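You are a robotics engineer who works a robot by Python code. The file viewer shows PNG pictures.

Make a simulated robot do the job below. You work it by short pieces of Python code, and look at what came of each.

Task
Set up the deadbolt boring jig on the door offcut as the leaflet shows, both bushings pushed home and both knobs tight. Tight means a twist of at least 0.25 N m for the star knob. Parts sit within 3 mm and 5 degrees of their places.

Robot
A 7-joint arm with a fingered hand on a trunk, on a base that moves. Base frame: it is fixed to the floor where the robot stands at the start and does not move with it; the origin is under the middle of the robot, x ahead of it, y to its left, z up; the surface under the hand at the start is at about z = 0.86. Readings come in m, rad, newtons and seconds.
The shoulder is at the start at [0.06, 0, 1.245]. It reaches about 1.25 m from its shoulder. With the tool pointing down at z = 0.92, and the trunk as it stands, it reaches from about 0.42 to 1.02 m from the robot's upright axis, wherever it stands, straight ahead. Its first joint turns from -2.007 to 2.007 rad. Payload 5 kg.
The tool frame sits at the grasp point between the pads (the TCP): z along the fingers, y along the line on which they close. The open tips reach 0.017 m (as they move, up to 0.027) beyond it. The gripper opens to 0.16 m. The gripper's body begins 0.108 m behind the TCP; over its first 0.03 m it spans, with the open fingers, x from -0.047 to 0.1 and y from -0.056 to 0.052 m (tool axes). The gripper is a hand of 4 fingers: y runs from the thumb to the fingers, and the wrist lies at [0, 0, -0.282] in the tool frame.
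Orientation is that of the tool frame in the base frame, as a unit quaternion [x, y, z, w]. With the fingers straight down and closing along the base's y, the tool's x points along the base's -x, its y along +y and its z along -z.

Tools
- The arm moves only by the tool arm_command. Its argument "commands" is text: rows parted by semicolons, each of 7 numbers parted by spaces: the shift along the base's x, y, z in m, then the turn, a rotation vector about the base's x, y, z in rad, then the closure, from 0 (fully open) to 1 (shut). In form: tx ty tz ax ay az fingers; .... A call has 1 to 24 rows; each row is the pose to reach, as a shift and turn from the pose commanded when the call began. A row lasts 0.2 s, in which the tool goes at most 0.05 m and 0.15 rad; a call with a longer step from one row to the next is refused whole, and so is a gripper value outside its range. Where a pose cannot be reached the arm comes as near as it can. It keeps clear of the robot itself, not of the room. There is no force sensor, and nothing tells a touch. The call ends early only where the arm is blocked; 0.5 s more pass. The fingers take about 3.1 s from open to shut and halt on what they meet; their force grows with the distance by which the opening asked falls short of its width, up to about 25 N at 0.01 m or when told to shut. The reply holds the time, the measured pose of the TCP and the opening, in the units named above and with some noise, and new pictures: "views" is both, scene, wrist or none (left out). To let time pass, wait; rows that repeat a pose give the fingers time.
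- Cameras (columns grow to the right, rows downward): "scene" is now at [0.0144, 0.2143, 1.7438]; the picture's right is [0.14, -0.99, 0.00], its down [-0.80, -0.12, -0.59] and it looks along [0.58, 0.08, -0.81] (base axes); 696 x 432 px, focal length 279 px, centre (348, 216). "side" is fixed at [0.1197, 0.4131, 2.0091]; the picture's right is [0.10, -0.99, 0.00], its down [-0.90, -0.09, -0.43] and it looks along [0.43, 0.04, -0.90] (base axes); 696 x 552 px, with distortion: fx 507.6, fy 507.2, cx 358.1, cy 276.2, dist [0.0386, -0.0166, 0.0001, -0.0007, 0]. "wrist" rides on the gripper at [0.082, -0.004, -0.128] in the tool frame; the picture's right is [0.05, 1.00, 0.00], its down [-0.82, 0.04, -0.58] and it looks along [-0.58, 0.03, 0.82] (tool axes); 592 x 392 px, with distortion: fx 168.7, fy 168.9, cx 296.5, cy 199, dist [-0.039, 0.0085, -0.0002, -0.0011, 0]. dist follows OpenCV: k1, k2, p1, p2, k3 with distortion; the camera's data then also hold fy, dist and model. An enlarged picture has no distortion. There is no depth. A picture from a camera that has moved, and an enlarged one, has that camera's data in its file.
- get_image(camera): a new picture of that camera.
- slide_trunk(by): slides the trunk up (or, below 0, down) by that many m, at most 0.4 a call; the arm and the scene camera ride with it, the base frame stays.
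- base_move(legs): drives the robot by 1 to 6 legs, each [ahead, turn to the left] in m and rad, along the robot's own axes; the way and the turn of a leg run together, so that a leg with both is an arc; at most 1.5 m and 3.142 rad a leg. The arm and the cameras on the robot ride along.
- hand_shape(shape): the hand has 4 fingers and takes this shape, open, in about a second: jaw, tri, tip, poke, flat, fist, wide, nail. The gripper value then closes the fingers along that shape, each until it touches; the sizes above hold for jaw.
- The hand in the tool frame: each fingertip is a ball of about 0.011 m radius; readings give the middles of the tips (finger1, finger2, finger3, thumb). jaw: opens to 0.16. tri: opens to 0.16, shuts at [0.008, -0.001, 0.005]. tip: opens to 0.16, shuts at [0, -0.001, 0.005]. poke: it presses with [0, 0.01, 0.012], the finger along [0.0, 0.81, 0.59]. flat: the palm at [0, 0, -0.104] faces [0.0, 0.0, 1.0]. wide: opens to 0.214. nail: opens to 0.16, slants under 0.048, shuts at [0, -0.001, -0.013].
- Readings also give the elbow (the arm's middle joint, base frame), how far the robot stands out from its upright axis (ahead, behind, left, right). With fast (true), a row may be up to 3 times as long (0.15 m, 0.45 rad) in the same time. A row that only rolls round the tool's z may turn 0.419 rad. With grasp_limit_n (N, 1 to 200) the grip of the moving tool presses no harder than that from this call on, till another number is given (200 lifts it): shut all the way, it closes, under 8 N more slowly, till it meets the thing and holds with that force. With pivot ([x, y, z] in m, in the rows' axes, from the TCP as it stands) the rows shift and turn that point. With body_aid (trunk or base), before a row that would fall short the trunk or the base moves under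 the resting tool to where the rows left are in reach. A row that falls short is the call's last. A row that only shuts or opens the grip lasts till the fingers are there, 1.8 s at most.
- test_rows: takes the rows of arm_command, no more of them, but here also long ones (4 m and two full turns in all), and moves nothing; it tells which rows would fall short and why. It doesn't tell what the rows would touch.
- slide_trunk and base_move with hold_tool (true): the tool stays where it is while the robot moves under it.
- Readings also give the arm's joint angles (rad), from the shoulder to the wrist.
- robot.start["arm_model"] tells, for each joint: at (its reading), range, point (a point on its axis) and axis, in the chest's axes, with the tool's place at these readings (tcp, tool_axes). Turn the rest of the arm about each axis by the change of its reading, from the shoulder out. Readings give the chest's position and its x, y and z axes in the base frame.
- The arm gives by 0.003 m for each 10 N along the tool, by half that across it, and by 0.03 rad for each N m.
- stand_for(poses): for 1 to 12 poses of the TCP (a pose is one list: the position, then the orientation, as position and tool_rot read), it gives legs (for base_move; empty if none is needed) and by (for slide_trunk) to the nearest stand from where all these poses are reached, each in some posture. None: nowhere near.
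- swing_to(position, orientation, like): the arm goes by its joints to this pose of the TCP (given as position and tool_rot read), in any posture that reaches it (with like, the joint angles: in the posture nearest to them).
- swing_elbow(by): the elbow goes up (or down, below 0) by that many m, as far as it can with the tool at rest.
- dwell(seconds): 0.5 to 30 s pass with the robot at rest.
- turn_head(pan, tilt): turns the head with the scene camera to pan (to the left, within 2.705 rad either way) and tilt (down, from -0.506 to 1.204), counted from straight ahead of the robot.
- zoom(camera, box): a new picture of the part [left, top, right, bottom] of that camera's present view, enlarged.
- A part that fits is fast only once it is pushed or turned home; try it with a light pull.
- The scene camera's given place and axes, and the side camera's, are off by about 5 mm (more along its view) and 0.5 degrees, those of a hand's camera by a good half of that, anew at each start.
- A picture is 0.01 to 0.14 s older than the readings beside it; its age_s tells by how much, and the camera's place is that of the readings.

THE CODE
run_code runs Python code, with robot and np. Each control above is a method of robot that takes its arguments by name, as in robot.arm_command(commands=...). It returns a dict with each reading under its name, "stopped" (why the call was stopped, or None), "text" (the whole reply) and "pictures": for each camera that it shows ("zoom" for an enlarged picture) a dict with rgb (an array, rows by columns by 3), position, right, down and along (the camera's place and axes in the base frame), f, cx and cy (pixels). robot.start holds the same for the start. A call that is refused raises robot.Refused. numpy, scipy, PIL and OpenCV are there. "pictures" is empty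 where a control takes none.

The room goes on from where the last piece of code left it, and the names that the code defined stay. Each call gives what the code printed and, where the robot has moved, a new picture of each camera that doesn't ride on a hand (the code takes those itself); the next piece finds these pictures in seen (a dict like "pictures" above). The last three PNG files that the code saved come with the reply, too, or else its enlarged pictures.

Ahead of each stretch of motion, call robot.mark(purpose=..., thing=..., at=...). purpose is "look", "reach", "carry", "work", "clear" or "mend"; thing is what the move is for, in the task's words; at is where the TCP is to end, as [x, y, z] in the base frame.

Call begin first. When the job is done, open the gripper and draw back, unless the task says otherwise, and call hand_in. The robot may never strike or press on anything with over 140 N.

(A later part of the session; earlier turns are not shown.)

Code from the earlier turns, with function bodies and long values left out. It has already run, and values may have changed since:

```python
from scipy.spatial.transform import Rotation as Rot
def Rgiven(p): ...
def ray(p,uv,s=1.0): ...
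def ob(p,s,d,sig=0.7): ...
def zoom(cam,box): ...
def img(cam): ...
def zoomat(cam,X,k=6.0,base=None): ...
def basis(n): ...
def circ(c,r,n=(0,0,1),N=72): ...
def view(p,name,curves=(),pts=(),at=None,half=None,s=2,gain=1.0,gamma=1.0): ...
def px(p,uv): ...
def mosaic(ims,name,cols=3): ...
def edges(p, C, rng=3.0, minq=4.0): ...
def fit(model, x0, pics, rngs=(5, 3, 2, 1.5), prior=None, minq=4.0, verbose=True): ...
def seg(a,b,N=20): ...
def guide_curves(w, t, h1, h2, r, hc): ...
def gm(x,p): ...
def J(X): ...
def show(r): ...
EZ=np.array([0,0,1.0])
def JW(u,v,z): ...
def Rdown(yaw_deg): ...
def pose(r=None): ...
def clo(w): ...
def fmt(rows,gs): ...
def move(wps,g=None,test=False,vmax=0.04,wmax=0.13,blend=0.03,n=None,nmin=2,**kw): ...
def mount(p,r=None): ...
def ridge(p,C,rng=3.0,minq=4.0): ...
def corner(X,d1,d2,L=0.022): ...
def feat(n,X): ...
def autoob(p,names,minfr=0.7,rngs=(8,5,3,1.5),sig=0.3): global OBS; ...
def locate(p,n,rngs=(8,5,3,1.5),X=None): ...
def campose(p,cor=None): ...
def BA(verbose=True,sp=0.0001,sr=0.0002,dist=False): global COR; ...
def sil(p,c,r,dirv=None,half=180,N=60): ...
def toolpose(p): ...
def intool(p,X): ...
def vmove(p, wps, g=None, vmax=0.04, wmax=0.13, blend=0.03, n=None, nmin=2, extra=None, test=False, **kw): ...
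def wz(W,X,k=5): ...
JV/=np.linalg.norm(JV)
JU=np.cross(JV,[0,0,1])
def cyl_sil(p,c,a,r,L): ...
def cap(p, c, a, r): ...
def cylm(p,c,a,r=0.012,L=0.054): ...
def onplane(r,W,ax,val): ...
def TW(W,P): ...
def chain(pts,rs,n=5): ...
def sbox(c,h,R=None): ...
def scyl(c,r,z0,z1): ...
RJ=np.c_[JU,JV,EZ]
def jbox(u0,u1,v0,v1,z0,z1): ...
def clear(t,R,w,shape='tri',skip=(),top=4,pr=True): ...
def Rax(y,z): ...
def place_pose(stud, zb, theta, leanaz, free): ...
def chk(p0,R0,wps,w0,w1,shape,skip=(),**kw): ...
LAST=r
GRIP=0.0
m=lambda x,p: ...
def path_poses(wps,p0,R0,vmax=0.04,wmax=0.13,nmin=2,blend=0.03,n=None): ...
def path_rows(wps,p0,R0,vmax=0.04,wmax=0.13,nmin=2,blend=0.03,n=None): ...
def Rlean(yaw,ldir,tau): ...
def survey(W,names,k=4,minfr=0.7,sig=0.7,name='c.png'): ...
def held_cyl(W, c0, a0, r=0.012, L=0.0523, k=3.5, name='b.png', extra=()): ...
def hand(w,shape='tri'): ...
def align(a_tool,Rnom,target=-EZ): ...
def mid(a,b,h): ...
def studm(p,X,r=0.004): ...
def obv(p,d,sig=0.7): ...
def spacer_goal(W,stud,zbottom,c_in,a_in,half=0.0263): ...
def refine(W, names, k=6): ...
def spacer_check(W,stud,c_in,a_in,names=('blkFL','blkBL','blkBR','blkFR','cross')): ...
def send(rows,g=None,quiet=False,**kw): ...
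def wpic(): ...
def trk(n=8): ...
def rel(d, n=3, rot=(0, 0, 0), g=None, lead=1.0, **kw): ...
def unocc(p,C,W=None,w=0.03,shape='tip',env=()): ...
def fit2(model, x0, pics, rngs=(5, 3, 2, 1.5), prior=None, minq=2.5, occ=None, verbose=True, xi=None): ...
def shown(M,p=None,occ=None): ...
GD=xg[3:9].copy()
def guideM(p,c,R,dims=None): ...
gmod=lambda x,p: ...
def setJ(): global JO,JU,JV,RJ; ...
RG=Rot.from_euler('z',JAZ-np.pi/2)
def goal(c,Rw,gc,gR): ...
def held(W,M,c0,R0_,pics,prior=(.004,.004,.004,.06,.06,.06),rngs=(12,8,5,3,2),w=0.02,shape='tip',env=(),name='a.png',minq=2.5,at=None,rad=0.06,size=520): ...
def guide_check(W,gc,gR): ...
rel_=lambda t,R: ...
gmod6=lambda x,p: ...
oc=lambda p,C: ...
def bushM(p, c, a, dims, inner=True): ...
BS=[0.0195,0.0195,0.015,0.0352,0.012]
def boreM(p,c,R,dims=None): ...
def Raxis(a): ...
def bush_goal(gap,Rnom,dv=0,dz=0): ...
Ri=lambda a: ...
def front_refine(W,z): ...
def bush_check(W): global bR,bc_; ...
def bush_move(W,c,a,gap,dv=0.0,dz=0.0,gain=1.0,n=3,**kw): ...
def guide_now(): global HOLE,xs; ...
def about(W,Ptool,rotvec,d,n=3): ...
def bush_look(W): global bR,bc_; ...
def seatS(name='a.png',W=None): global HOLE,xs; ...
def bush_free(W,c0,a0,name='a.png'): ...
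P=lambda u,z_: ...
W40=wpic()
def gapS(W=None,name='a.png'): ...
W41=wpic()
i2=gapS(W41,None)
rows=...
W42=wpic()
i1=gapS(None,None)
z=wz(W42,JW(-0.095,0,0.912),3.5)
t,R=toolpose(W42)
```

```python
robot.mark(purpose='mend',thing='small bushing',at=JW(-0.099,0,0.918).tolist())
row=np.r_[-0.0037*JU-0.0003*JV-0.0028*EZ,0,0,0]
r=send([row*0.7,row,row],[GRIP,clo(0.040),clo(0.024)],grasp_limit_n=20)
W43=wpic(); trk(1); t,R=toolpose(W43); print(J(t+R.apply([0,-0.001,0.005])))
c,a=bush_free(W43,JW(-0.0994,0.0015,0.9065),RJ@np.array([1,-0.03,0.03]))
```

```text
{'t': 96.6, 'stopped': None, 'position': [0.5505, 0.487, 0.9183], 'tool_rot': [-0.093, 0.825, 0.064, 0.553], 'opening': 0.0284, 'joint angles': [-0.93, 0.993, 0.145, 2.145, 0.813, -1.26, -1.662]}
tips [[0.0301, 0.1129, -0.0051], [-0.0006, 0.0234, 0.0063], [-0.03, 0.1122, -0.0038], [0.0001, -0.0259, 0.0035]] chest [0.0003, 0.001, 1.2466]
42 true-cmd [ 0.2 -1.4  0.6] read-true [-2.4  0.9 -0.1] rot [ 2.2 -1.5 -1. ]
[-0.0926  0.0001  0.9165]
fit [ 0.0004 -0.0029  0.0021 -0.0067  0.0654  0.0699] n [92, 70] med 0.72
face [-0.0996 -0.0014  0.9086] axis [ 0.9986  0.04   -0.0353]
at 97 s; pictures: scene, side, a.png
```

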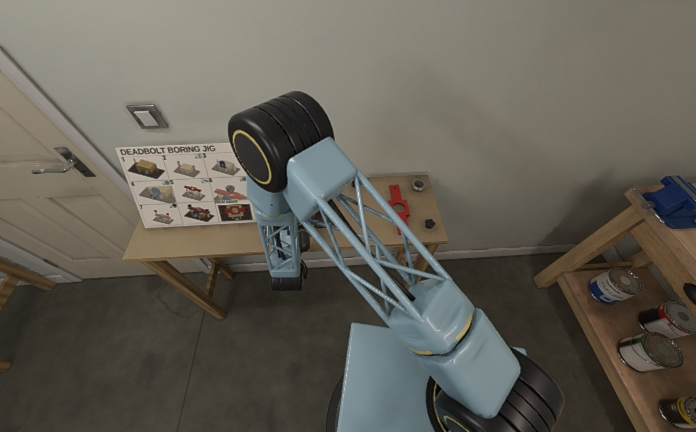

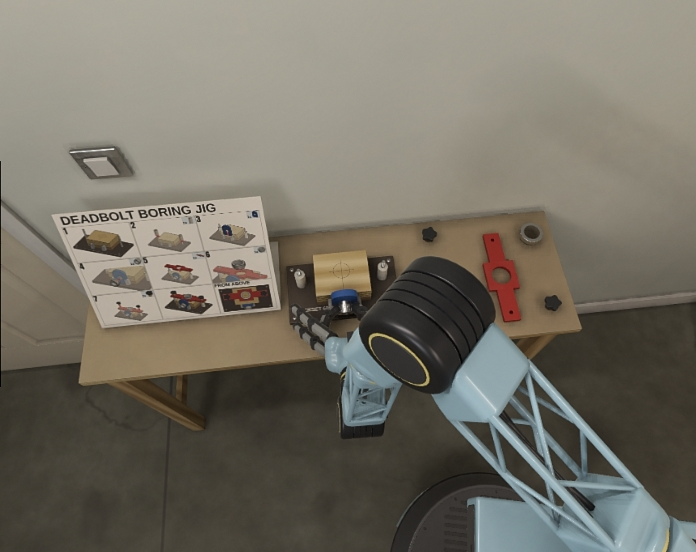

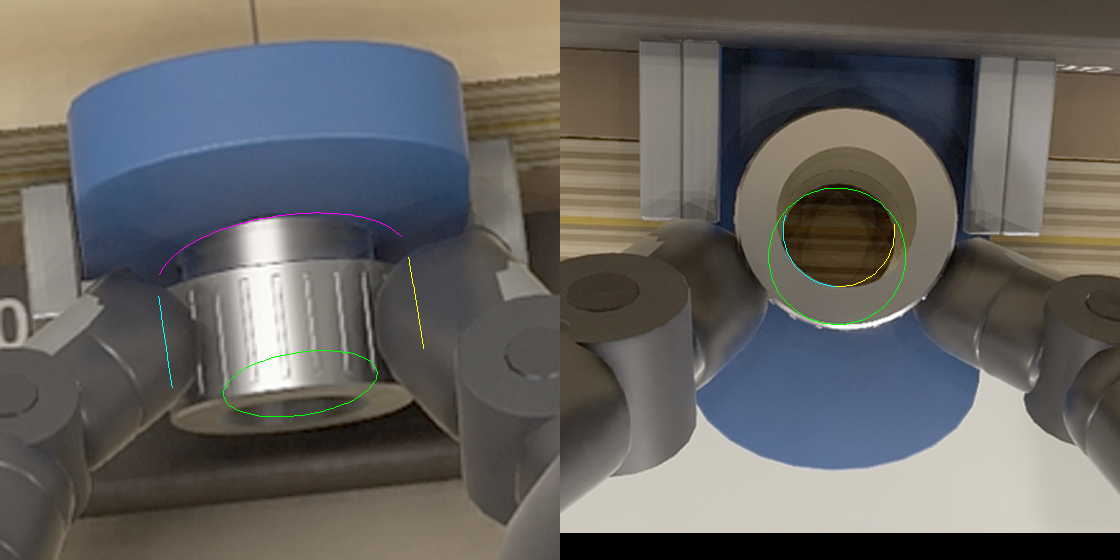

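```python
c,a=bush_free(W43,JW(-0.1012,0.0003,0.9015),RJ@np.array([0.98,0.0,0.19]))
```

```text
fit [ 0.0003 -0.0004  0.      0.0041 -0.0228  0.0015] n [144, 110] med 0.13
face [-0.101  -0.0002  0.9015] axis [0.9771 0.0016 0.213 ]
at 97 s; pictures: a.png
```

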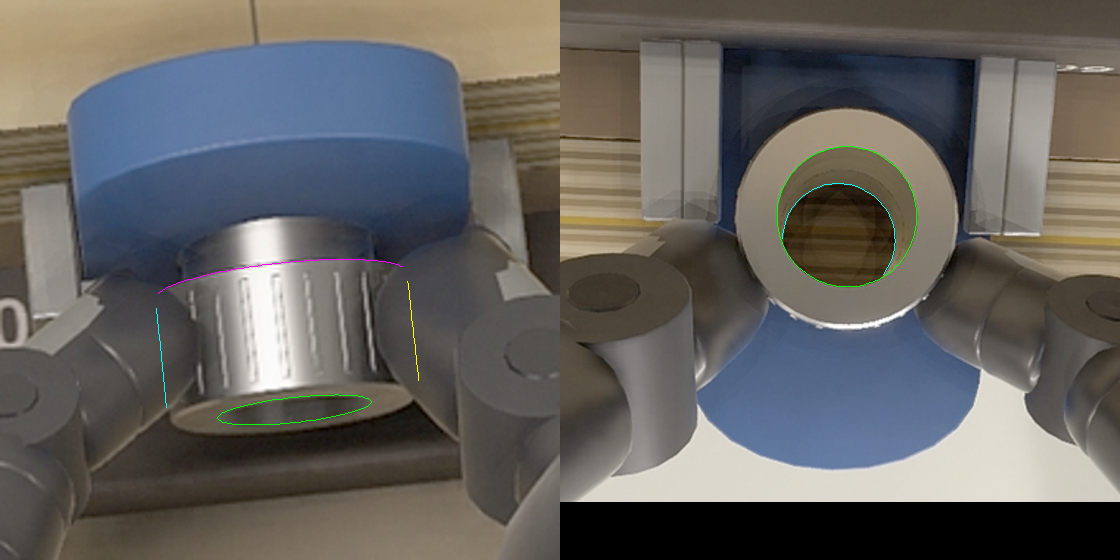

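```python
t,R=toolpose(W43); bc_=R.inv().apply(c-t); bR=Raxis(R.inv().apply(a))
HOLE=JW(-0.076,0.0003,0.9071)
def bush_pose(depth,Rnom,dz=0.0):
    Rq=align(bR.apply([0,0,1]),Rnom,JU); return HOLE-JU*(BS[3]-depth)+dz*EZ-Rq.apply(bc_),Rq
w1=bush_pose(0.008,R); w2=bush_pose(0.004,R); clear(*w1,0.028,'tip')
r=vmove(W43,[w1,w2],vmax=0.003,wmax=0.06,blend=0.0)
W44=wpic(); trk(1); c,a=bush_look(W44)
```

```text
[(3.3, 'guide', 'th'), (3.5, 'guide', 'f2'), (5.4, 'lipR', 'th'), (5.5, 'lipL', 'f2')]
{'t': 98.5, 'stopped': None, 'position': [0.5474, 0.4848, 0.9233], 'tool_rot': [-0.098, 0.879, 0.056, 0.463], 'opening': 0.0237, 'joint angles': [-0.864, 0.881, 0.182, 2.157, 0.859, -0.995, -1.773]}
tips [[0.0309, 0.1064, -0.0011], [0.0002, 0.0213, 0.0057], [-0.0295, 0.1066, -0.0013], [-0.0003, -0.0235, 0.0044]] chest [0.0003, 0.0009, 1.2466]
43 true-cmd [-1.1 -2.9  0.7] read-true [-1.4  0.4  0.4] rot [ 4.1 -4.8  1.7]
fit [ 0.0183  0.0033  0.0005 -0.0017  0.0075  0.0212] n [95] med 0.26
fit [ 0.0016 -0.0004] n [27] med 0.37
[ 0.0061 -0.0021  0.0179] face [-0.0887 -0.002   0.9077] axis [ 0.9997  0.0243 -0.0041] depth 21.922689219189927
at 99 s; pictures: scene, side, a.png
```

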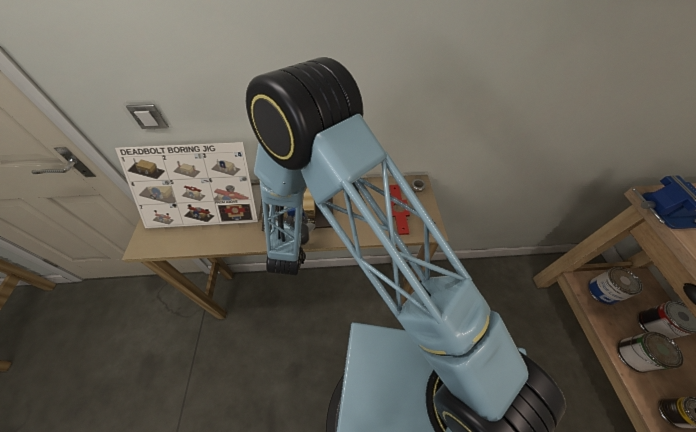

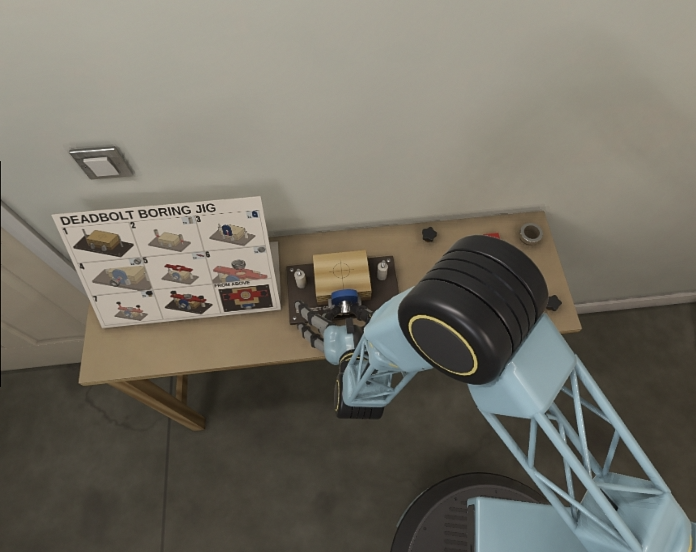

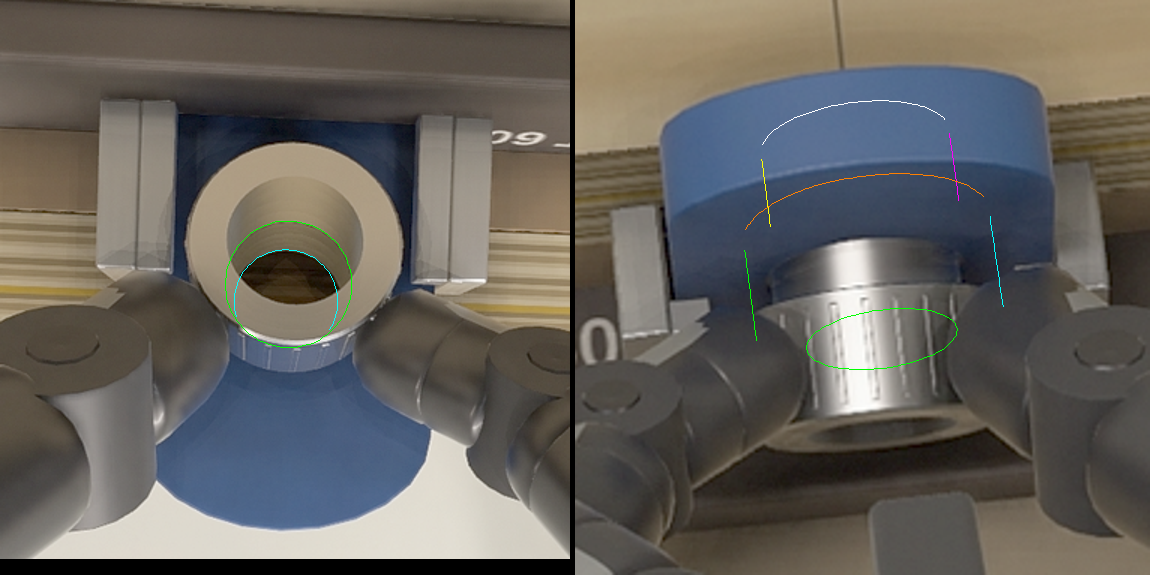

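```python
c,a=bush_free(W44,JW(-0.1014,0.0,0.9008),RJ@np.array([0.975,0.0,0.23]))
t,R=toolpose(W44); print(J(t+R.apply([0,-0.001,0.005])))
```

```text
Traceback (most recent call last):
  File "code83", line 2, in <module>
    c,a=bush_free(W44,JW(-0.1014,0.0,0.9008),RJ@np.array([0.975,0.0,0.23]))
        ~~~~~~~~~^^^^^^^^^^^^^^^^^^^^^^^^^^^^^^^^^^^^^^^^^^^^^^^^^^^^^^^^^^
  File "code75", line 5, in bush_free
    x=fit2(mod,np.zeros(6),[z,zs],rngs=(10,7,5,3,2),prior=[.004]*3+[.1]*3,occ=lambda p,C:unocc(p,C,W,LAST['opening']))
  File "code53", line 29, in fit2
    s=least_squares(f,x,x_scale=0.001,loss='cauchy',f_scale=0.6); x=s.x
  File "code53", line 26, in f
    if len(A): r.append(((proj(p,A)-np.concatenate([q[ok] for q,n,ok in e]))*np.concatenate([n[ok] for q,n,ok in e])).sum(1))
                          ~~~~~~~~~^~~~~~~~~~~~~~~~~~~~~~~~~~~~~~~~~~~~~~~~
ValueError: operands could not be broadcast together with shapes (121,2) (175,2)
at 99 s; pictures: 441_zoom.png, 442_zoom.png
```

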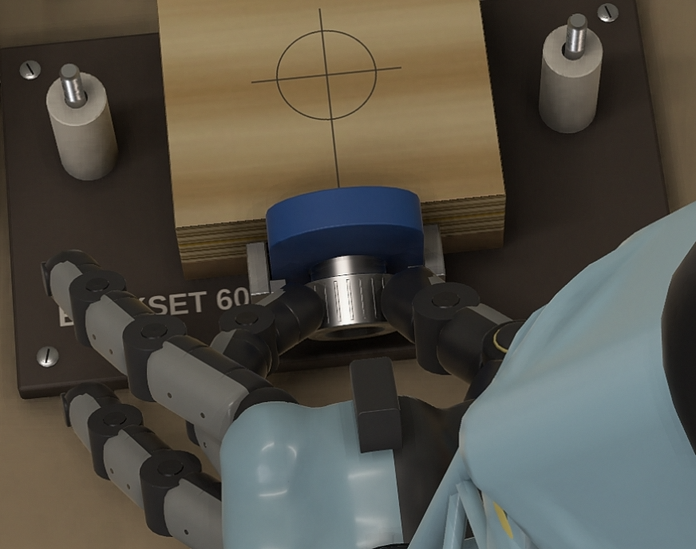

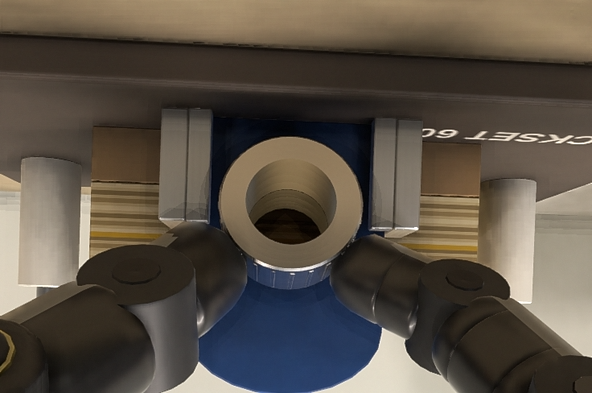

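```python
def boreM(p,c,R,dims=None):
    rh,hh,rs,L,rb=dims or BS; a=R.apply([0,0,1]); o,_=campose(p)
    C1=circ(c,rb,a,90); C2=circ(c+a*L,rb,a,90); front=(o-c)@a<0
    D=C2-o; s=((c-o)@a)/(D@a); thr=np.linalg.norm(o+D*s[:,None]-c,axis=1)<rb-0.0003
    sd=abs((o-c)@a)/np.linalg.norm(o-c)<0.9
    return [(C1,np.full(len(C1),front)),(C2,thr&front)]+[(C,np.full(len(C),sd)) for C in cyl_sil(p,c+a*(hh/2+0.0005),a,rh,hh-0.002)+[cap(p,c+a*hh,a,rh)]]
c,a=bush_free(W44,JW(-0.1014,0.0,0.9008),RJ@np.array([0.975,0.0,0.23]))
t,R=toolpose(W44); print(J(t+R.apply([0,-0.001,0.005])))
```

```text
fit [ 0.0003 -0.0011  0.0002 -0.0019  0.0102 -0.0012] n [121, 115] med 0.24
face [-0.1013 -0.0012  0.901 ] axis [ 0.9756 -0.0012  0.2195]
[-0.0975 -0.0007  0.9201]
at 99 s; pictures: a.png
```

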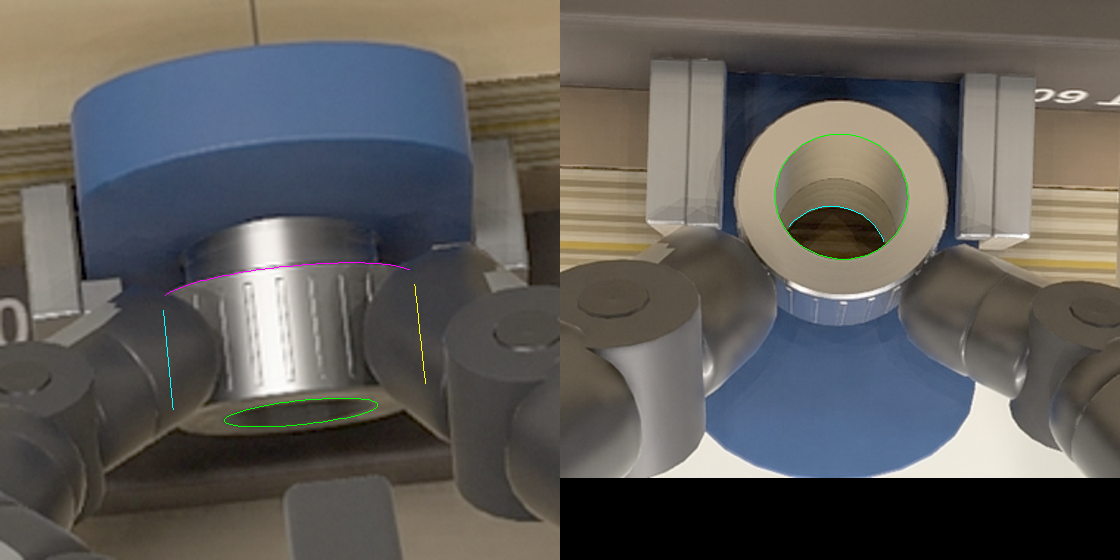

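```python
rows=[P(0,0),P(-0.0015,-0.002),P(-0.002,-0.008),P(-0.0015,-0.0135),P(-0.0005,-0.0152),P(0,-0.0152)]
r=send(rows,clo(0.048))
W45=wpic(); trk(1); c,a=bush_free(W45,c,a); t,R=toolpose(W45); pc=t+R.apply([0,-0.001,0.005]); print(J(pc),'s',(pc-c)@a,'off',((pc-c)-a*((pc-c)@a))@RJ)
```

```text
{'t': 100.9, 'stopped': None, 'position': [0.5477, 0.486, 0.9069], 'tool_rot': [-0.098, 0.879, 0.056, 0.463], 'opening': 0.0479, 'joint angles': [-0.859, 0.913, 0.188, 2.145, 0.848, -1.014, -1.763]}
tips [[0.0291, 0.1241, -0.0144], [0.0007, 0.0343, 0.0057], [-0.0301, 0.124, -0.014], [-0.0006, -0.0369, 0.004]] chest [-0.0008, 0.0002, 1.2455]
44 true-cmd [-1.2 -1.1 -0.1] read-true [-1.  -0.2 -0. ] rot [ 3.5 -5.8  1.1]
fit [-0.      0.0011  0.     -0.0022  0.0068  0.0033] n [131, 177] med 0.21
face [-0.1011 -0.0001  0.901 ] axis [0.9771 0.0021 0.2125]
[-0.0971  0.0011  0.9041] s 0.004547867941454791 off [-0.0005  0.0012  0.0021]
at 101 s; pictures: scene, side, a.png
```

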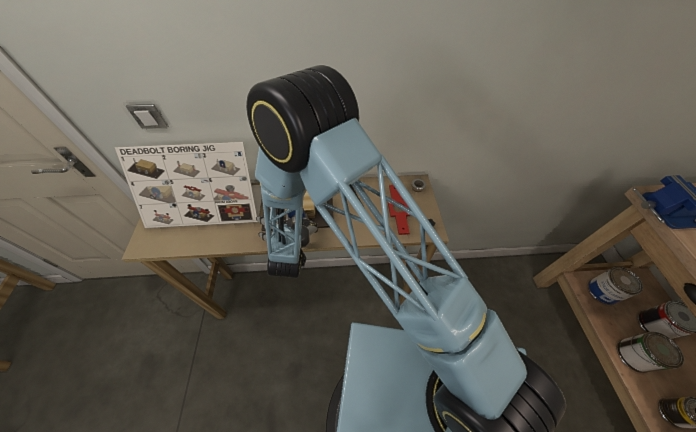

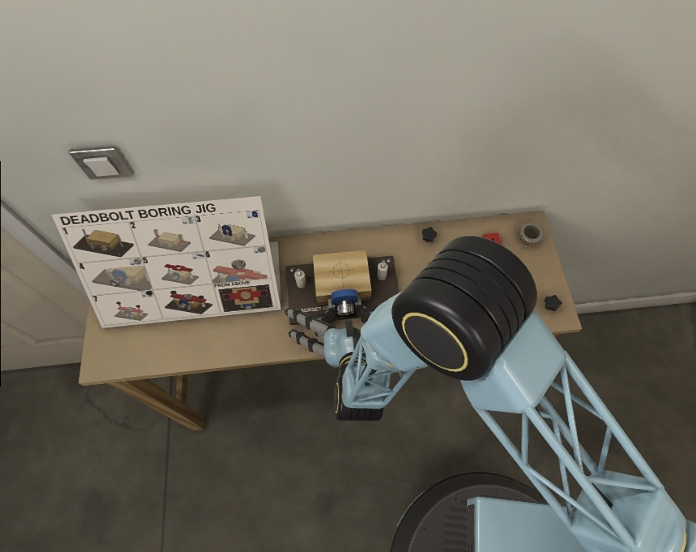

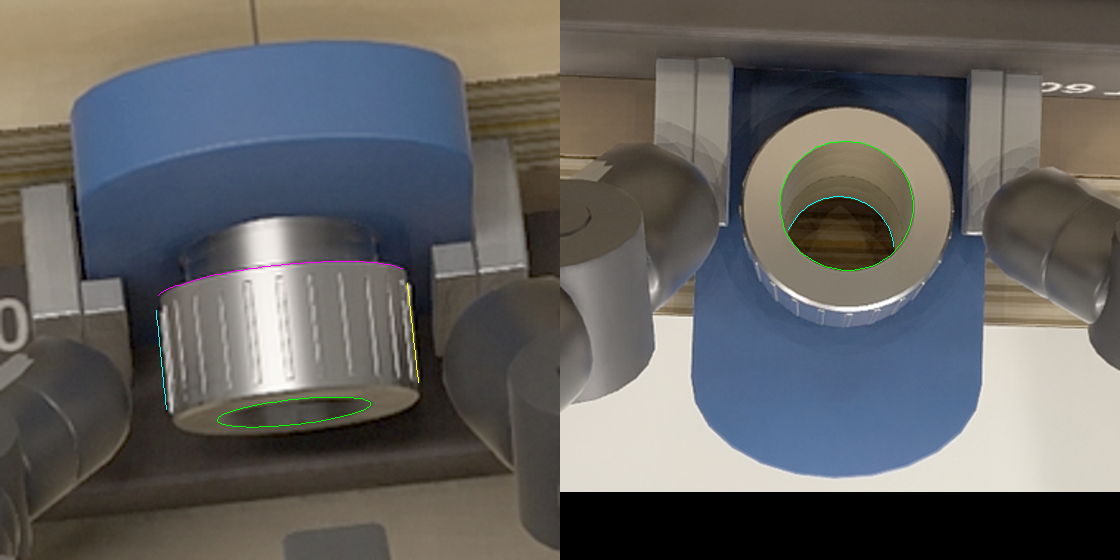

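```python
r=send([np.r_[-0.0006*JV,0,0,0]]*2,[clo(0.041),clo(0.024)],grasp_limit_n=20)
W46=wpic(); c,a=bush_free(W46,c,a,name=None); t,R=toolpose(W46); bc_=R.inv().apply(c-t); bR=Raxis(R.inv().apply(a))
HOLE=JW(-0.076,0.0,0.9071)
def bush_pose(depth,Rnom,dz=0.0,up=0.0):
    Rq=align(bR.apply([0,0,1]),Rnom,JU*np.cos(up)+EZ*np.sin(up)); ax=(Rq*bR).apply([0,0,1]); return HOLE+JU*depth+dz*EZ-ax*BS[3]-Rq.apply(bc_),Rq
w1=bush_pose(0.0085,R,up=0.02); w2=bush_pose(0.004,R,up=0.035,dz=0.0008); clear(*w1,0.034,'tip')
r=vmove(W46,[w1,w2],vmax=0.003,wmax=0.06,blend=0.0)
W47=wpic(); trk(1); t,R=toolpose(W47); c,a=bush_free(W47,t+R.apply(bc_),(R*bR).apply([0,0,1])); print(R.inv().apply(c-t),bc_)
```

```text
{'t': 102.5, 'stopped': None, 'position': [0.548, 0.4868, 0.9078], 'tool_rot': [-0.097, 0.879, 0.056, 0.463], 'opening': 0.0366, 'joint angles': [-0.859, 0.911, 0.188, 2.145, 0.848, -1.012, -1.765]}
tips [[0.0303, 0.1056, 0.0005], [-0.0005, 0.0247, 0.0041], [-0.0305, 0.1013, 0.0002], [0.0004, -0.0294, 0.0027]] chest [-0.0008, 0.0001, 1.2455]
code23:8: RuntimeWarning: invalid value encountered in sqrt
  off=-n*r*r/D+sg*b*r*np.sqrt(1-r*r/D/D); out.append(seg(c+off-a*(L/2-.001),c+off+a*(L/2-.001),30))
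fit [-0.0006 -0.0018  0.0048 -0.0111  0.1229  0.0876] n [142, 181] med 0.22
face [-0.1021 -0.0018  0.9058] axis [0.992  0.0862 0.0924]
Traceback (most recent call last):
  File "code86", line 3, in <module>
    W46=wpic(); c,a=bush_free(W46,c,a,name=None); t,R=toolpose(W46); bc_=R.inv().apply(c-t); bR=Raxis(R.inv().apply(a))
                    ~~~~~~~~~^^^^^^^^^^^^^^^^^^^
  File "code75", line 7, in bush_free
    mosaic([view(p,None,shown(mod(x,p)),at=JW(-0.085,0,0.915),half=h,s=280/h,gamma=0.6) for p,h in zip((zs,z),(110,190))],name,2); return c,a
    ~~~~~~^^^^^^^^^^^^^^^^^^^^^^^^^^^^^^^^^^^^^^^^^^^^^^^^^^^^^^^^^^^^^^^^^^^^^^^^^^^^^^^^^^^^^^^^^^^^^^^^^^^^^^^^^^^^^^^^^^^^^^^
  File "code8", line 38, in mosaic
    M.save(name)
    ~~~~~~^^^^^^
ValueError: unknown file extension:
at 102 s; pictures: scene, side, 455_zoom.png, 456_zoom.png
```

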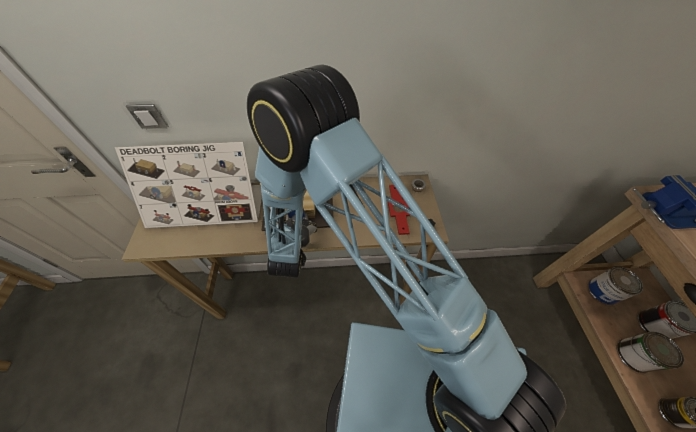

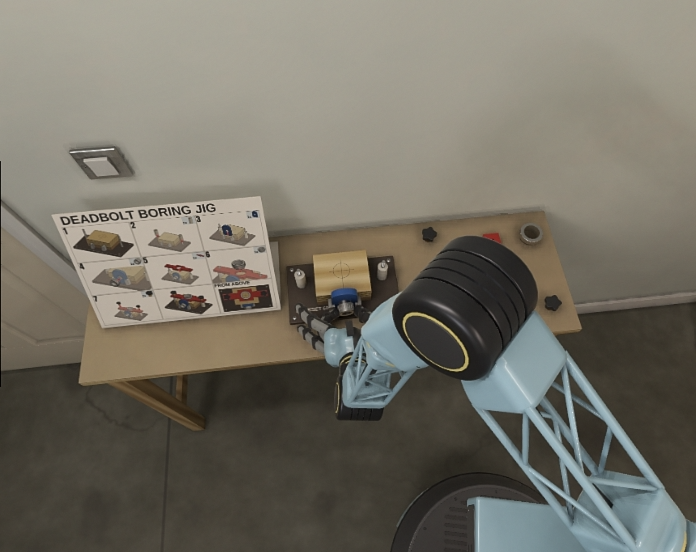

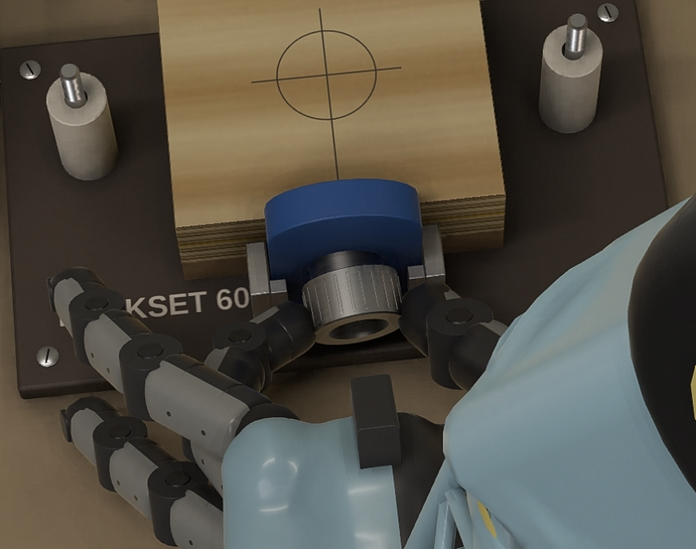

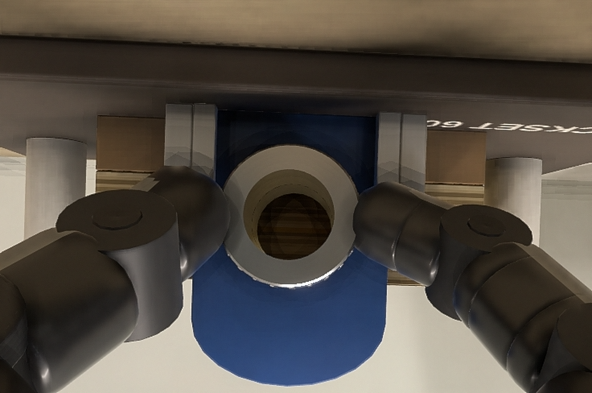

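```python
import warnings; warnings.filterwarnings('ignore')
c,a=bush_free(W46,JW(-0.1021,-0.0018,0.9058),RJ@np.array([0.992,0.086,0.092])); t,R=toolpose(W46); bc_=R.inv().apply(c-t); bR=Raxis(R.inv().apply(a))
for i in(1,3):
    pc=t+R.apply(LAST['fingertips'][i]); print(J(pc),'s',(pc-c)@a,'off',((pc-c)-a*((pc-c)@a))@RJ)
```

```text
fit [ 0.      0.     -0.      0.0001 -0.0004  0.0004] n [142, 181] med 0.21
face [-0.1021 -0.0018  0.9058] axis [0.992  0.0864 0.0924]
[-0.0982  0.0265  0.9076] s 0.006448296840595777 off [-0.0025  0.0278  0.0012]
[-0.0992 -0.0276  0.9072] s 0.0007485152619139657 off [ 0.0021 -0.0259  0.0013]
at 102 s; pictures: a.png
```

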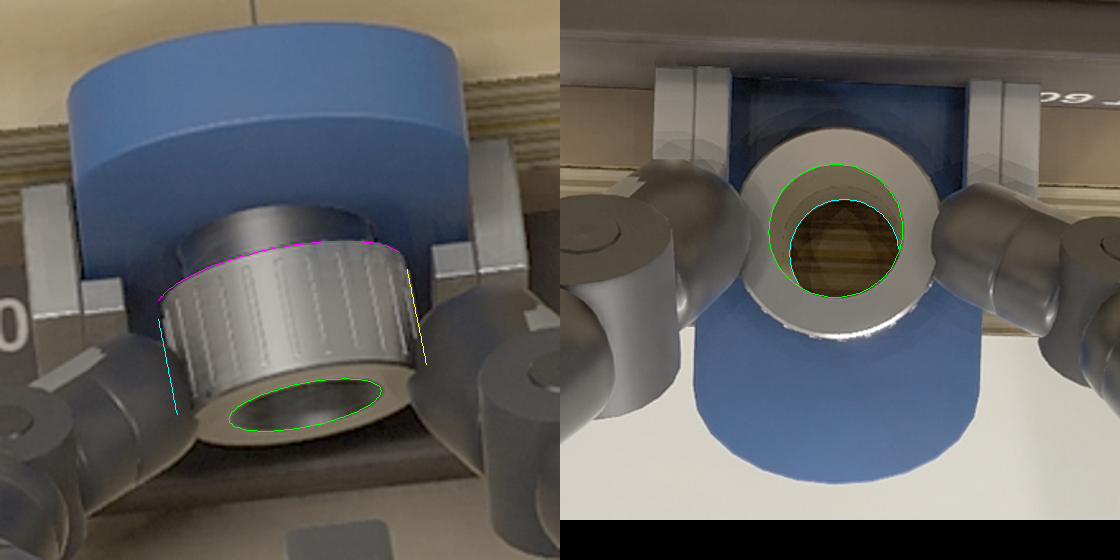

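```python
HOLE=JW(-0.076,0.0002,0.9071)
def bush_pose(depth,Rnom,dz=0.0,up=0.0):
    Rq=align(bR.apply([0,0,1]),Rnom,JU*np.cos(up)+EZ*np.sin(up)); ax=(Rq*bR).apply([0,0,1]); return HOLE+JU*depth+dz*EZ-ax*BS[3]-Rq.apply(bc_),Rq
w1=bush_pose(0.005,R,up=0.03); w2=bush_pose(-0.005,R,up=0.03,dz=0.0005); clear(*w1,0.034,'tip')
r=vmove(W46,[w1,w2],vmax=0.004,wmax=0.06,blend=0.0)
W47=wpic(); trk(1); t,R=toolpose(W47); c,a=bush_free(W47,t+R.apply(bc_),(R*bR).apply([0,0,1])); print(R.inv().apply(c-t),bc_,'tip',J(c+a*BS[3]))
```

```text
[(4.2, 'lipL', 'f2'), (4.2, 'postL', 'f2'), (6.6, 'plate', 'f1'), (8.7, 'lipR', 'th')]
{'t': 104.3, 'stopped': None, 'position': [0.5338, 0.4862, 0.9085], 'tool_rot': [-0.059, 0.897, 0.032, 0.437], 'opening': 0.0363, 'joint angles': [-0.876, 0.892, 0.209, 2.122, 1.011, -0.956, -1.82]}
tips [[0.0307, 0.094, 0.0043], [-0.0005, 0.0247, 0.0041], [-0.0295, 0.094, 0.0052], [0.0004, -0.0294, 0.0027]] chest [-0.0008, 0.0002, 1.2455]
46 true-cmd [-0.7 -1.8 -0.7] read-true [-1.9  2.3  1.5] rot [ 2.  -6.  -0.4]
fit [ 0.0003  0.0003 -0.0001 -0.0032  0.0165 -0.003 ] n [145, 160] med 0.3
face [-0.1152 -0.0007  0.9035] axis [ 0.9999 -0.0046  0.0124]
[ 0.003  -0.0033  0.0018] [ 0.0032 -0.0036  0.0015] tip [-0.08   -0.0008  0.904 ]
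at 104 s; pictures: scene, side, a.png
```

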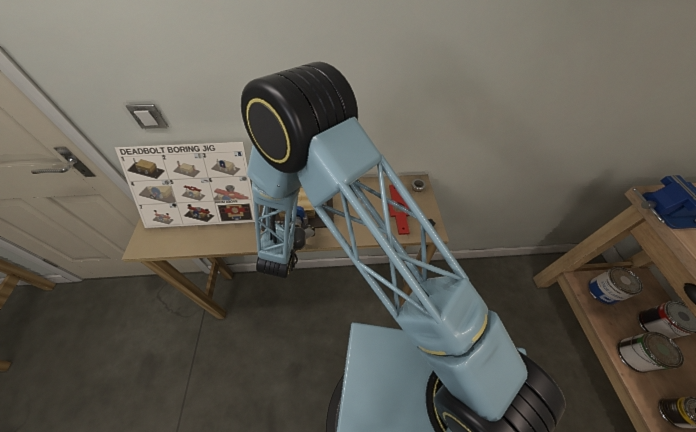

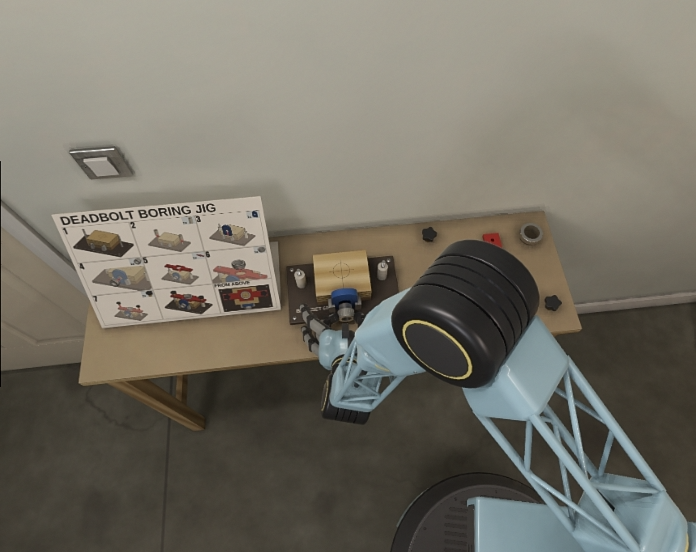

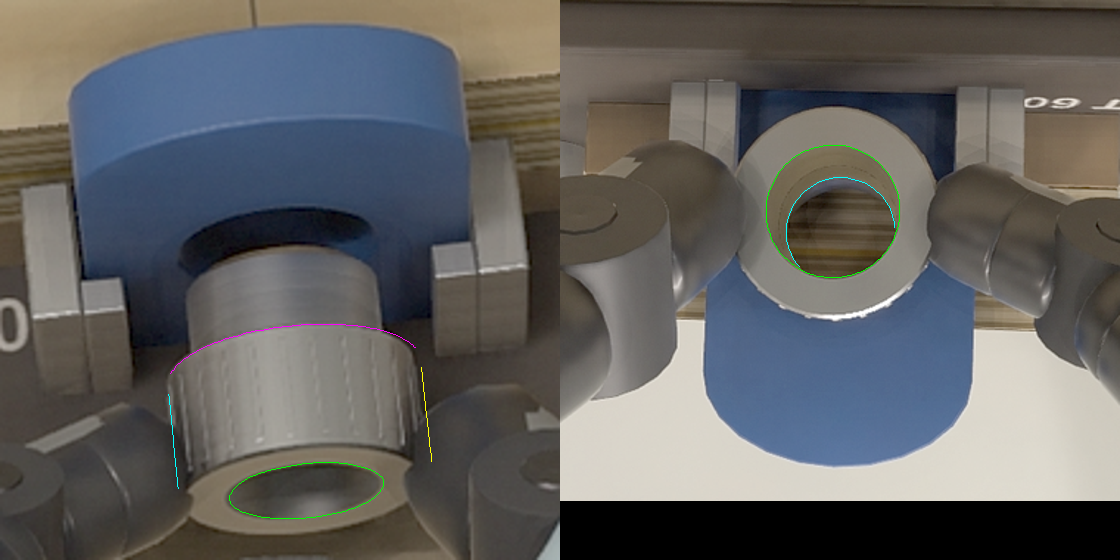

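```python
bc_=R.inv().apply(c-t); bR=Raxis(R.inv().apply(a))
guide_now(); c,a=bush_check(W47)
e=(HOLE-(c+a*BS[3]))@RJ; print(e)
up=e[2]*EZ*0.95+e[1]*JV*0.8
robot.mark(purpose='work',thing='small bushing',at=JW(-0.094,0,0.92).tolist())
r=send([np.r_[up*0.6,0,0,0],np.r_[up+JU*0.001,0,0,0],np.r_[up+JU*(e[0]-0.001),0,0,0],np.r_[up+JU*(e[0]+0.004),0,0,0],np.r_[up+JU*(e[0]+0.0075),0,0,0]])
W48=wpic(); trk(1); c,a=bush_check(W48)
```

```text
fit [-0.0675 -0.0002  0.0142  0.001   0.0004] n [136] med 0.12
hole [-0.0758 -0.0002  0.9071]
fit [-0.0009 -0.0002  0.0001  0.0002 -0.0011  0.0039] n [145] med 0.05
stop [ 0.61  0.67  0.86 -0.15  0.05  0.32] 145 0.32
fit [-0.0003  0.0001] n [73] med 0.05
face [-0.1156 -0.0001  0.9045] axis [ 0.9999 -0.0003  0.0135] tip - hole mm [-4.6231  0.0675 -2.0883] side dv 0.08814125171534166
[ 0.0046 -0.0001  0.0021]
{'t': 105.7, 'stopped': None, 'position': [0.5455, 0.4875, 0.9104], 'tool_rot': [-0.059, 0.897, 0.032, 0.437], 'opening': 0.0363, 'joint angles': [-0.867, 0.89, 0.201, 2.105, 1.009, -0.939, -1.836]}
tips [[0.0307, 0.094, 0.0043], [-0.0005, 0.0247, 0.0041], [-0.0295, 0.094, 0.0052], [0.0004, -0.0294, 0.0027]] chest [-0.0008, 0.0002, 1.2455]
47 true-cmd [-1.7 -1.2  0.1] read-true [-1.   0.5  0.6] rot [ 3.9 -6.2 -1.2]
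fit [-0.     -0.     -0.      0.0015 -0.0075  0.0018] n [143] med 0.04
stop [ 1.24 -0.13  0.4  -4.85 -0.06  0.47] 155 0.27
fit [0. 0.] n [73] med 0.11
face [-0.1036 -0.0004  0.9067] axis [0.9998 0.001  0.0209] tip - hole mm [ 7.2976 -0.1493  0.3998] side dv 0.017137406755853513
at 106 s; pictures: scene, side, a.png
```

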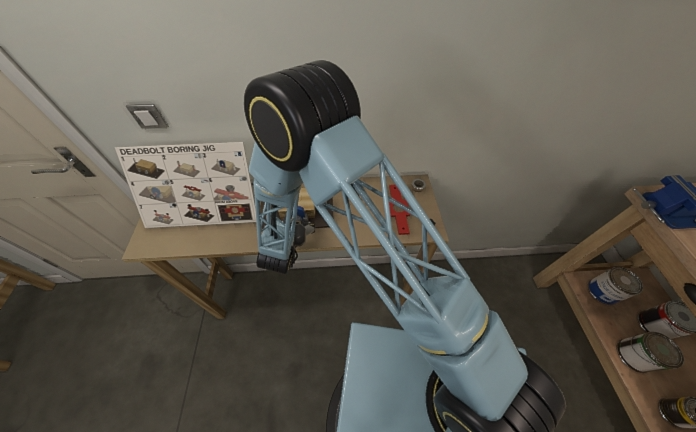

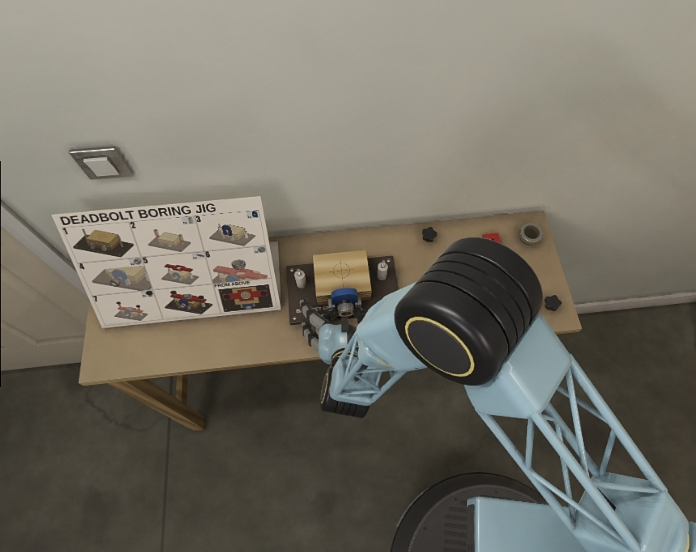

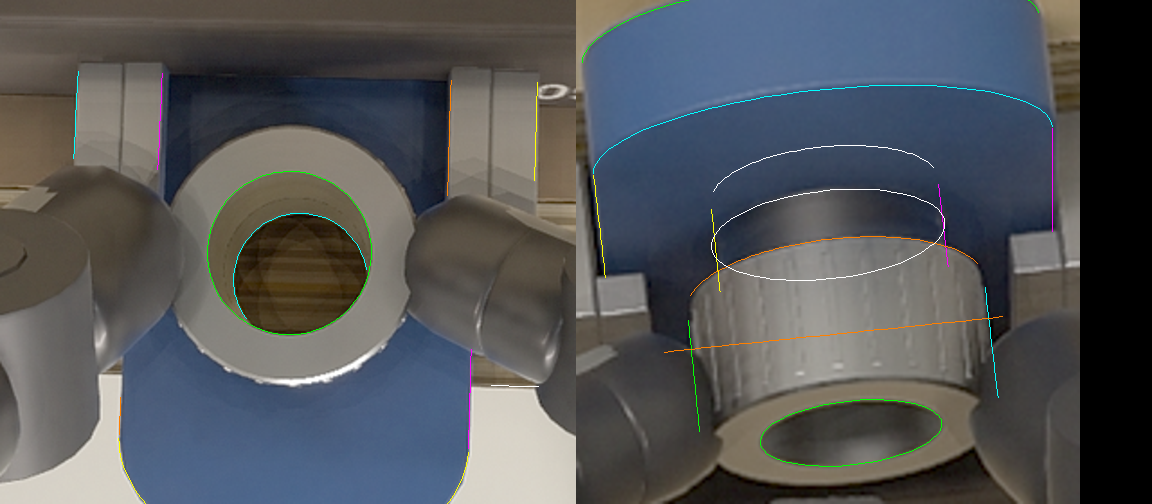

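```python
import inspect
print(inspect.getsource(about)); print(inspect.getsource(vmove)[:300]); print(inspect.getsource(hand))
W49=wpic()
c,a=bush_look(W49)
zs=zoomat('side',JW(-0.07,0,0.92),2.2); view(zs,'b.png',s=1.3,gamma=0.7)
view(W49,'c.png',s=2,gamma=0.7)
t,R=toolpose(W49); print(J(t), R.as_matrix().T@RJ)
for f in LAST['fingertips']: print(J(t+R.apply(f)))
```

```text
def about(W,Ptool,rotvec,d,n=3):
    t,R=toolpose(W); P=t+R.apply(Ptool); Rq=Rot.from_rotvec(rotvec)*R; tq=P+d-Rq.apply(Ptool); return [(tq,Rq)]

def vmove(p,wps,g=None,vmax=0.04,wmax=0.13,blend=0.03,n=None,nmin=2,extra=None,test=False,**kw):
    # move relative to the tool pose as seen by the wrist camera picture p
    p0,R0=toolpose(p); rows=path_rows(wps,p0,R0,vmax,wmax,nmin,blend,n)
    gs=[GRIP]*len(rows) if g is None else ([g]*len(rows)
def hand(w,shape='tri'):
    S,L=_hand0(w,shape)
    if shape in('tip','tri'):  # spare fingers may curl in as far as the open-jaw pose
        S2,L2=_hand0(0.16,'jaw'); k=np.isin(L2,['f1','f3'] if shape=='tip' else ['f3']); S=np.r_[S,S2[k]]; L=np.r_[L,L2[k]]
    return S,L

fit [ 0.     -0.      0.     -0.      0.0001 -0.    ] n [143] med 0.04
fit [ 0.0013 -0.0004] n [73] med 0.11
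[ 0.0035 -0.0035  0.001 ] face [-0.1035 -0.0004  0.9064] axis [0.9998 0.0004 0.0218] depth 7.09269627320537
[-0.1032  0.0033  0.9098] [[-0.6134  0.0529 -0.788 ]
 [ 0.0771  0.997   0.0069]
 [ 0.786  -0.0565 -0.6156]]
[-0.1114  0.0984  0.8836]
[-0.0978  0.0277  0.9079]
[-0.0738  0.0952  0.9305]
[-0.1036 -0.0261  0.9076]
at 106 s; pictures: a.png, b.png, c.png
```

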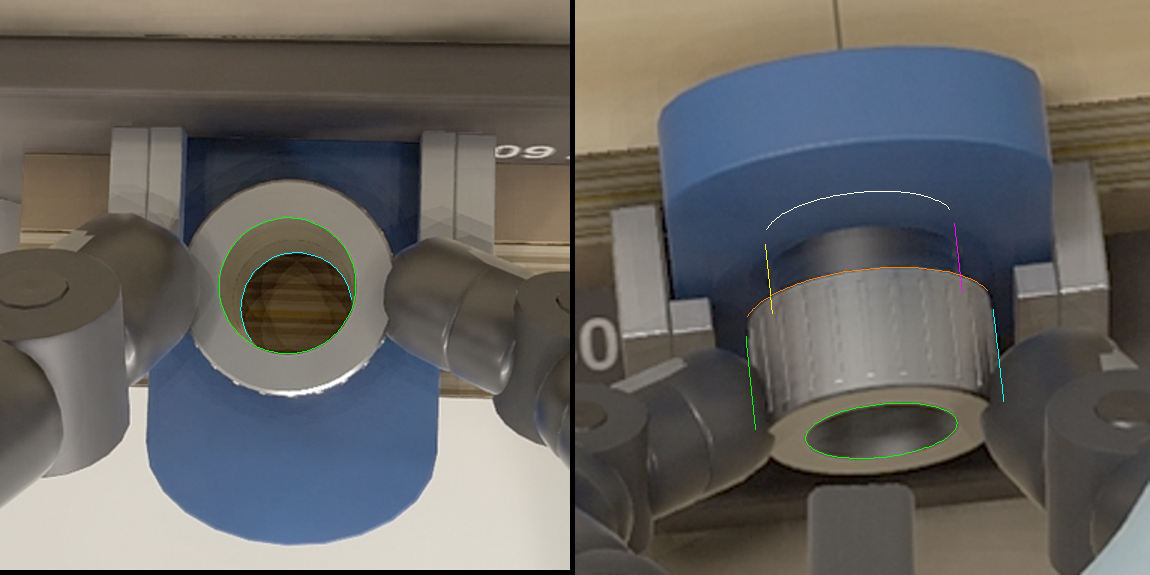

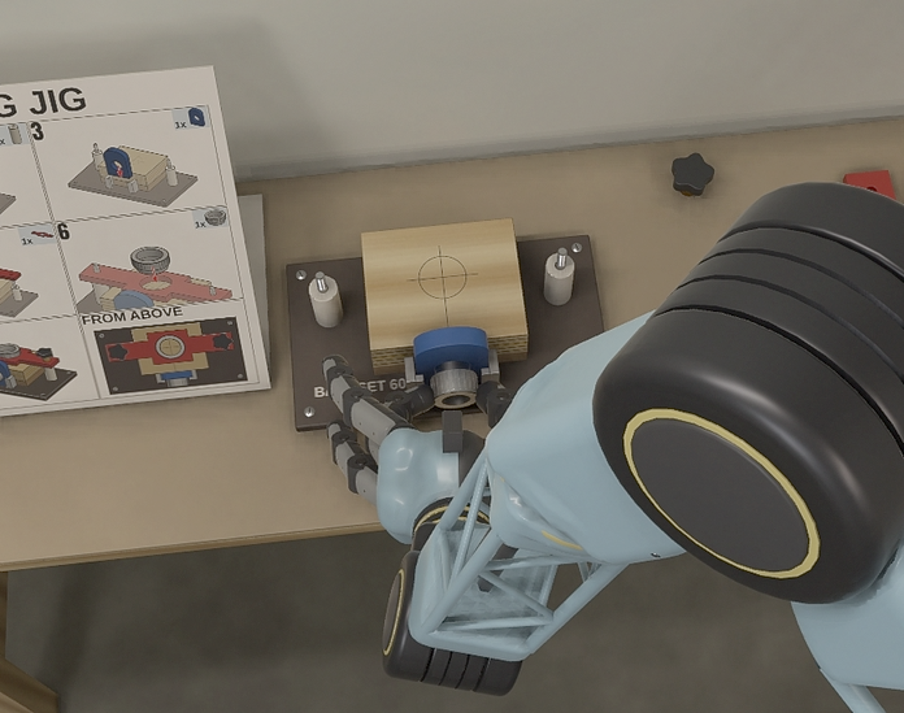

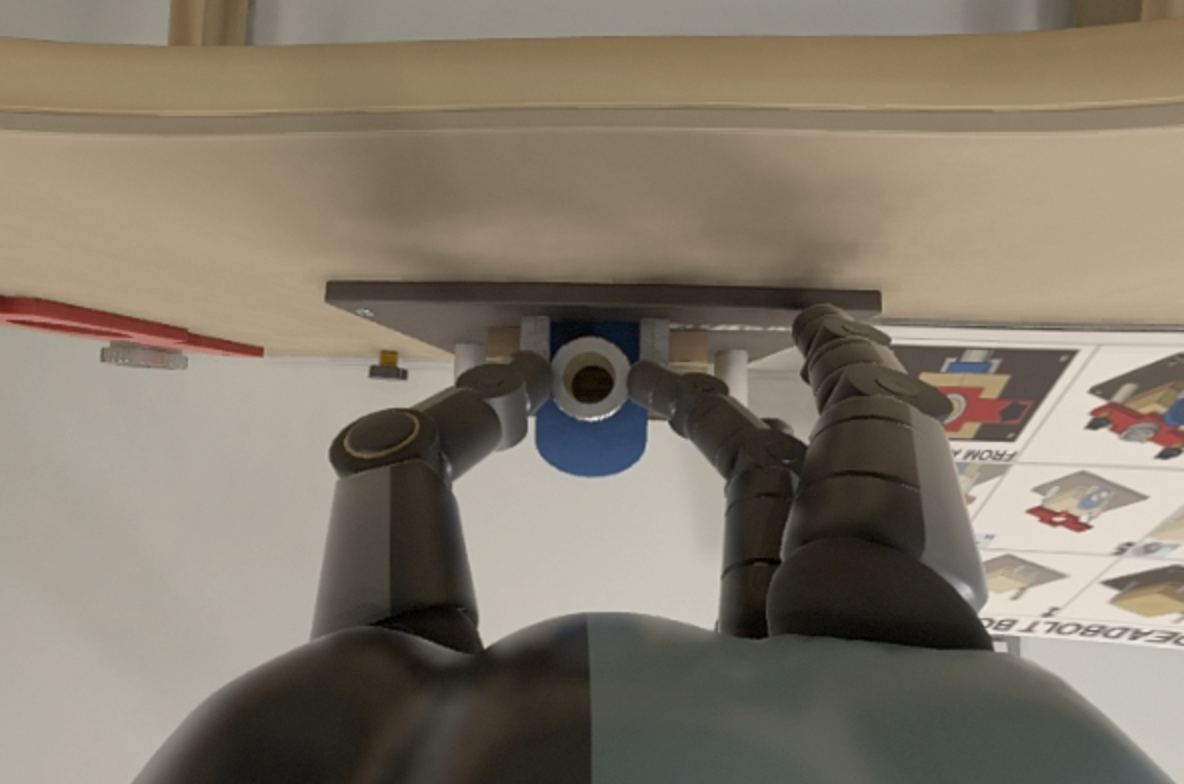

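```python
t,R=toolpose(W49)
def roll_wps(t,R,c,ax,th,n=4,push=0):
    out=[]
    for i in range(1,n+1):
        Q=Rot.from_rotvec(ax*th*i/n); out.append((c+Q.apply(t-c),Q*R))
    return out
cax=JW(-0.1035,J(c)[1],0.9068)
for deg in (22,27,32):
    wps=roll_wps(t,R,cax,JU,np.radians(deg))
    tq,Rq=wps[-1]
    print(deg,[np.round(J(tq+Rq.apply(f)+JU*0.007),4) for f in LAST['fingertips']])
    clear(tq+JU*0.007,Rq,0.036,'tip',top=8)
wps=roll_wps(t,R,cax,JU,np.radians(28))
vmove(W49,wps,wmax=0.09,test=True)
```

```text
22 [array([-0.1044,  0.0999,  0.9223]), array([-0.0908,  0.0253,  0.9183]), array([-0.0668,  0.0793,  0.9646]), array([-0.0966, -0.0246,  0.898 ])]
[(-0.1, 'lipR', 'th'), (1.0, 'postR', 'th'), (1.6, 'guide', 'f2'), (3.5, 'lipL', 'f2'), (3.6, 'postL', 'f2'), (6.4, 'guide', 'th'), (12.6, 'plate', 'th'), (18.1, 'block', 'f2')]
27 [array([-0.1044,  0.0982,  0.931 ]), array([-0.0908,  0.0242,  0.9205]), array([-0.0668,  0.074 ,  0.9713]), array([-0.0966, -0.0237,  0.8959])]
[(-0.1, 'lipR', 'th'), (1.4, 'postR', 'th'), (1.6, 'guide', 'f2'), (5.8, 'lipL', 'f2'), (6.0, 'postL', 'f2'), (6.4, 'guide', 'th'), (10.4, 'plate', 'th'), (18.1, 'block', 'f2')]
32 [array([-0.1044,  0.0957,  0.9395]), array([-0.0908,  0.0229,  0.9226]), array([-0.0668,  0.0681,  0.9776]), array([-0.0966, -0.0227,  0.8939])]
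[(-0.1, 'lipR', 'th'), (1.6, 'guide', 'f2'), (2.0, 'postR', 'th'), (6.4, 'guide', 'th'), (8.1, 'lipL', 'f2'), (8.4, 'plate', 'th'), (8.5, 'postL', 'f2'), (18.1, 'block', 'f2')]
8 every row is in reach
fingertips at the last pose, as now bent (base frame): [[0.519, 0.578, 0.933], [0.546, 0.508, 0.921], [0.56, 0.561, 0.974], [0.552, 0.46, 0.896]]
at 106 s; pictures: scene, side
```

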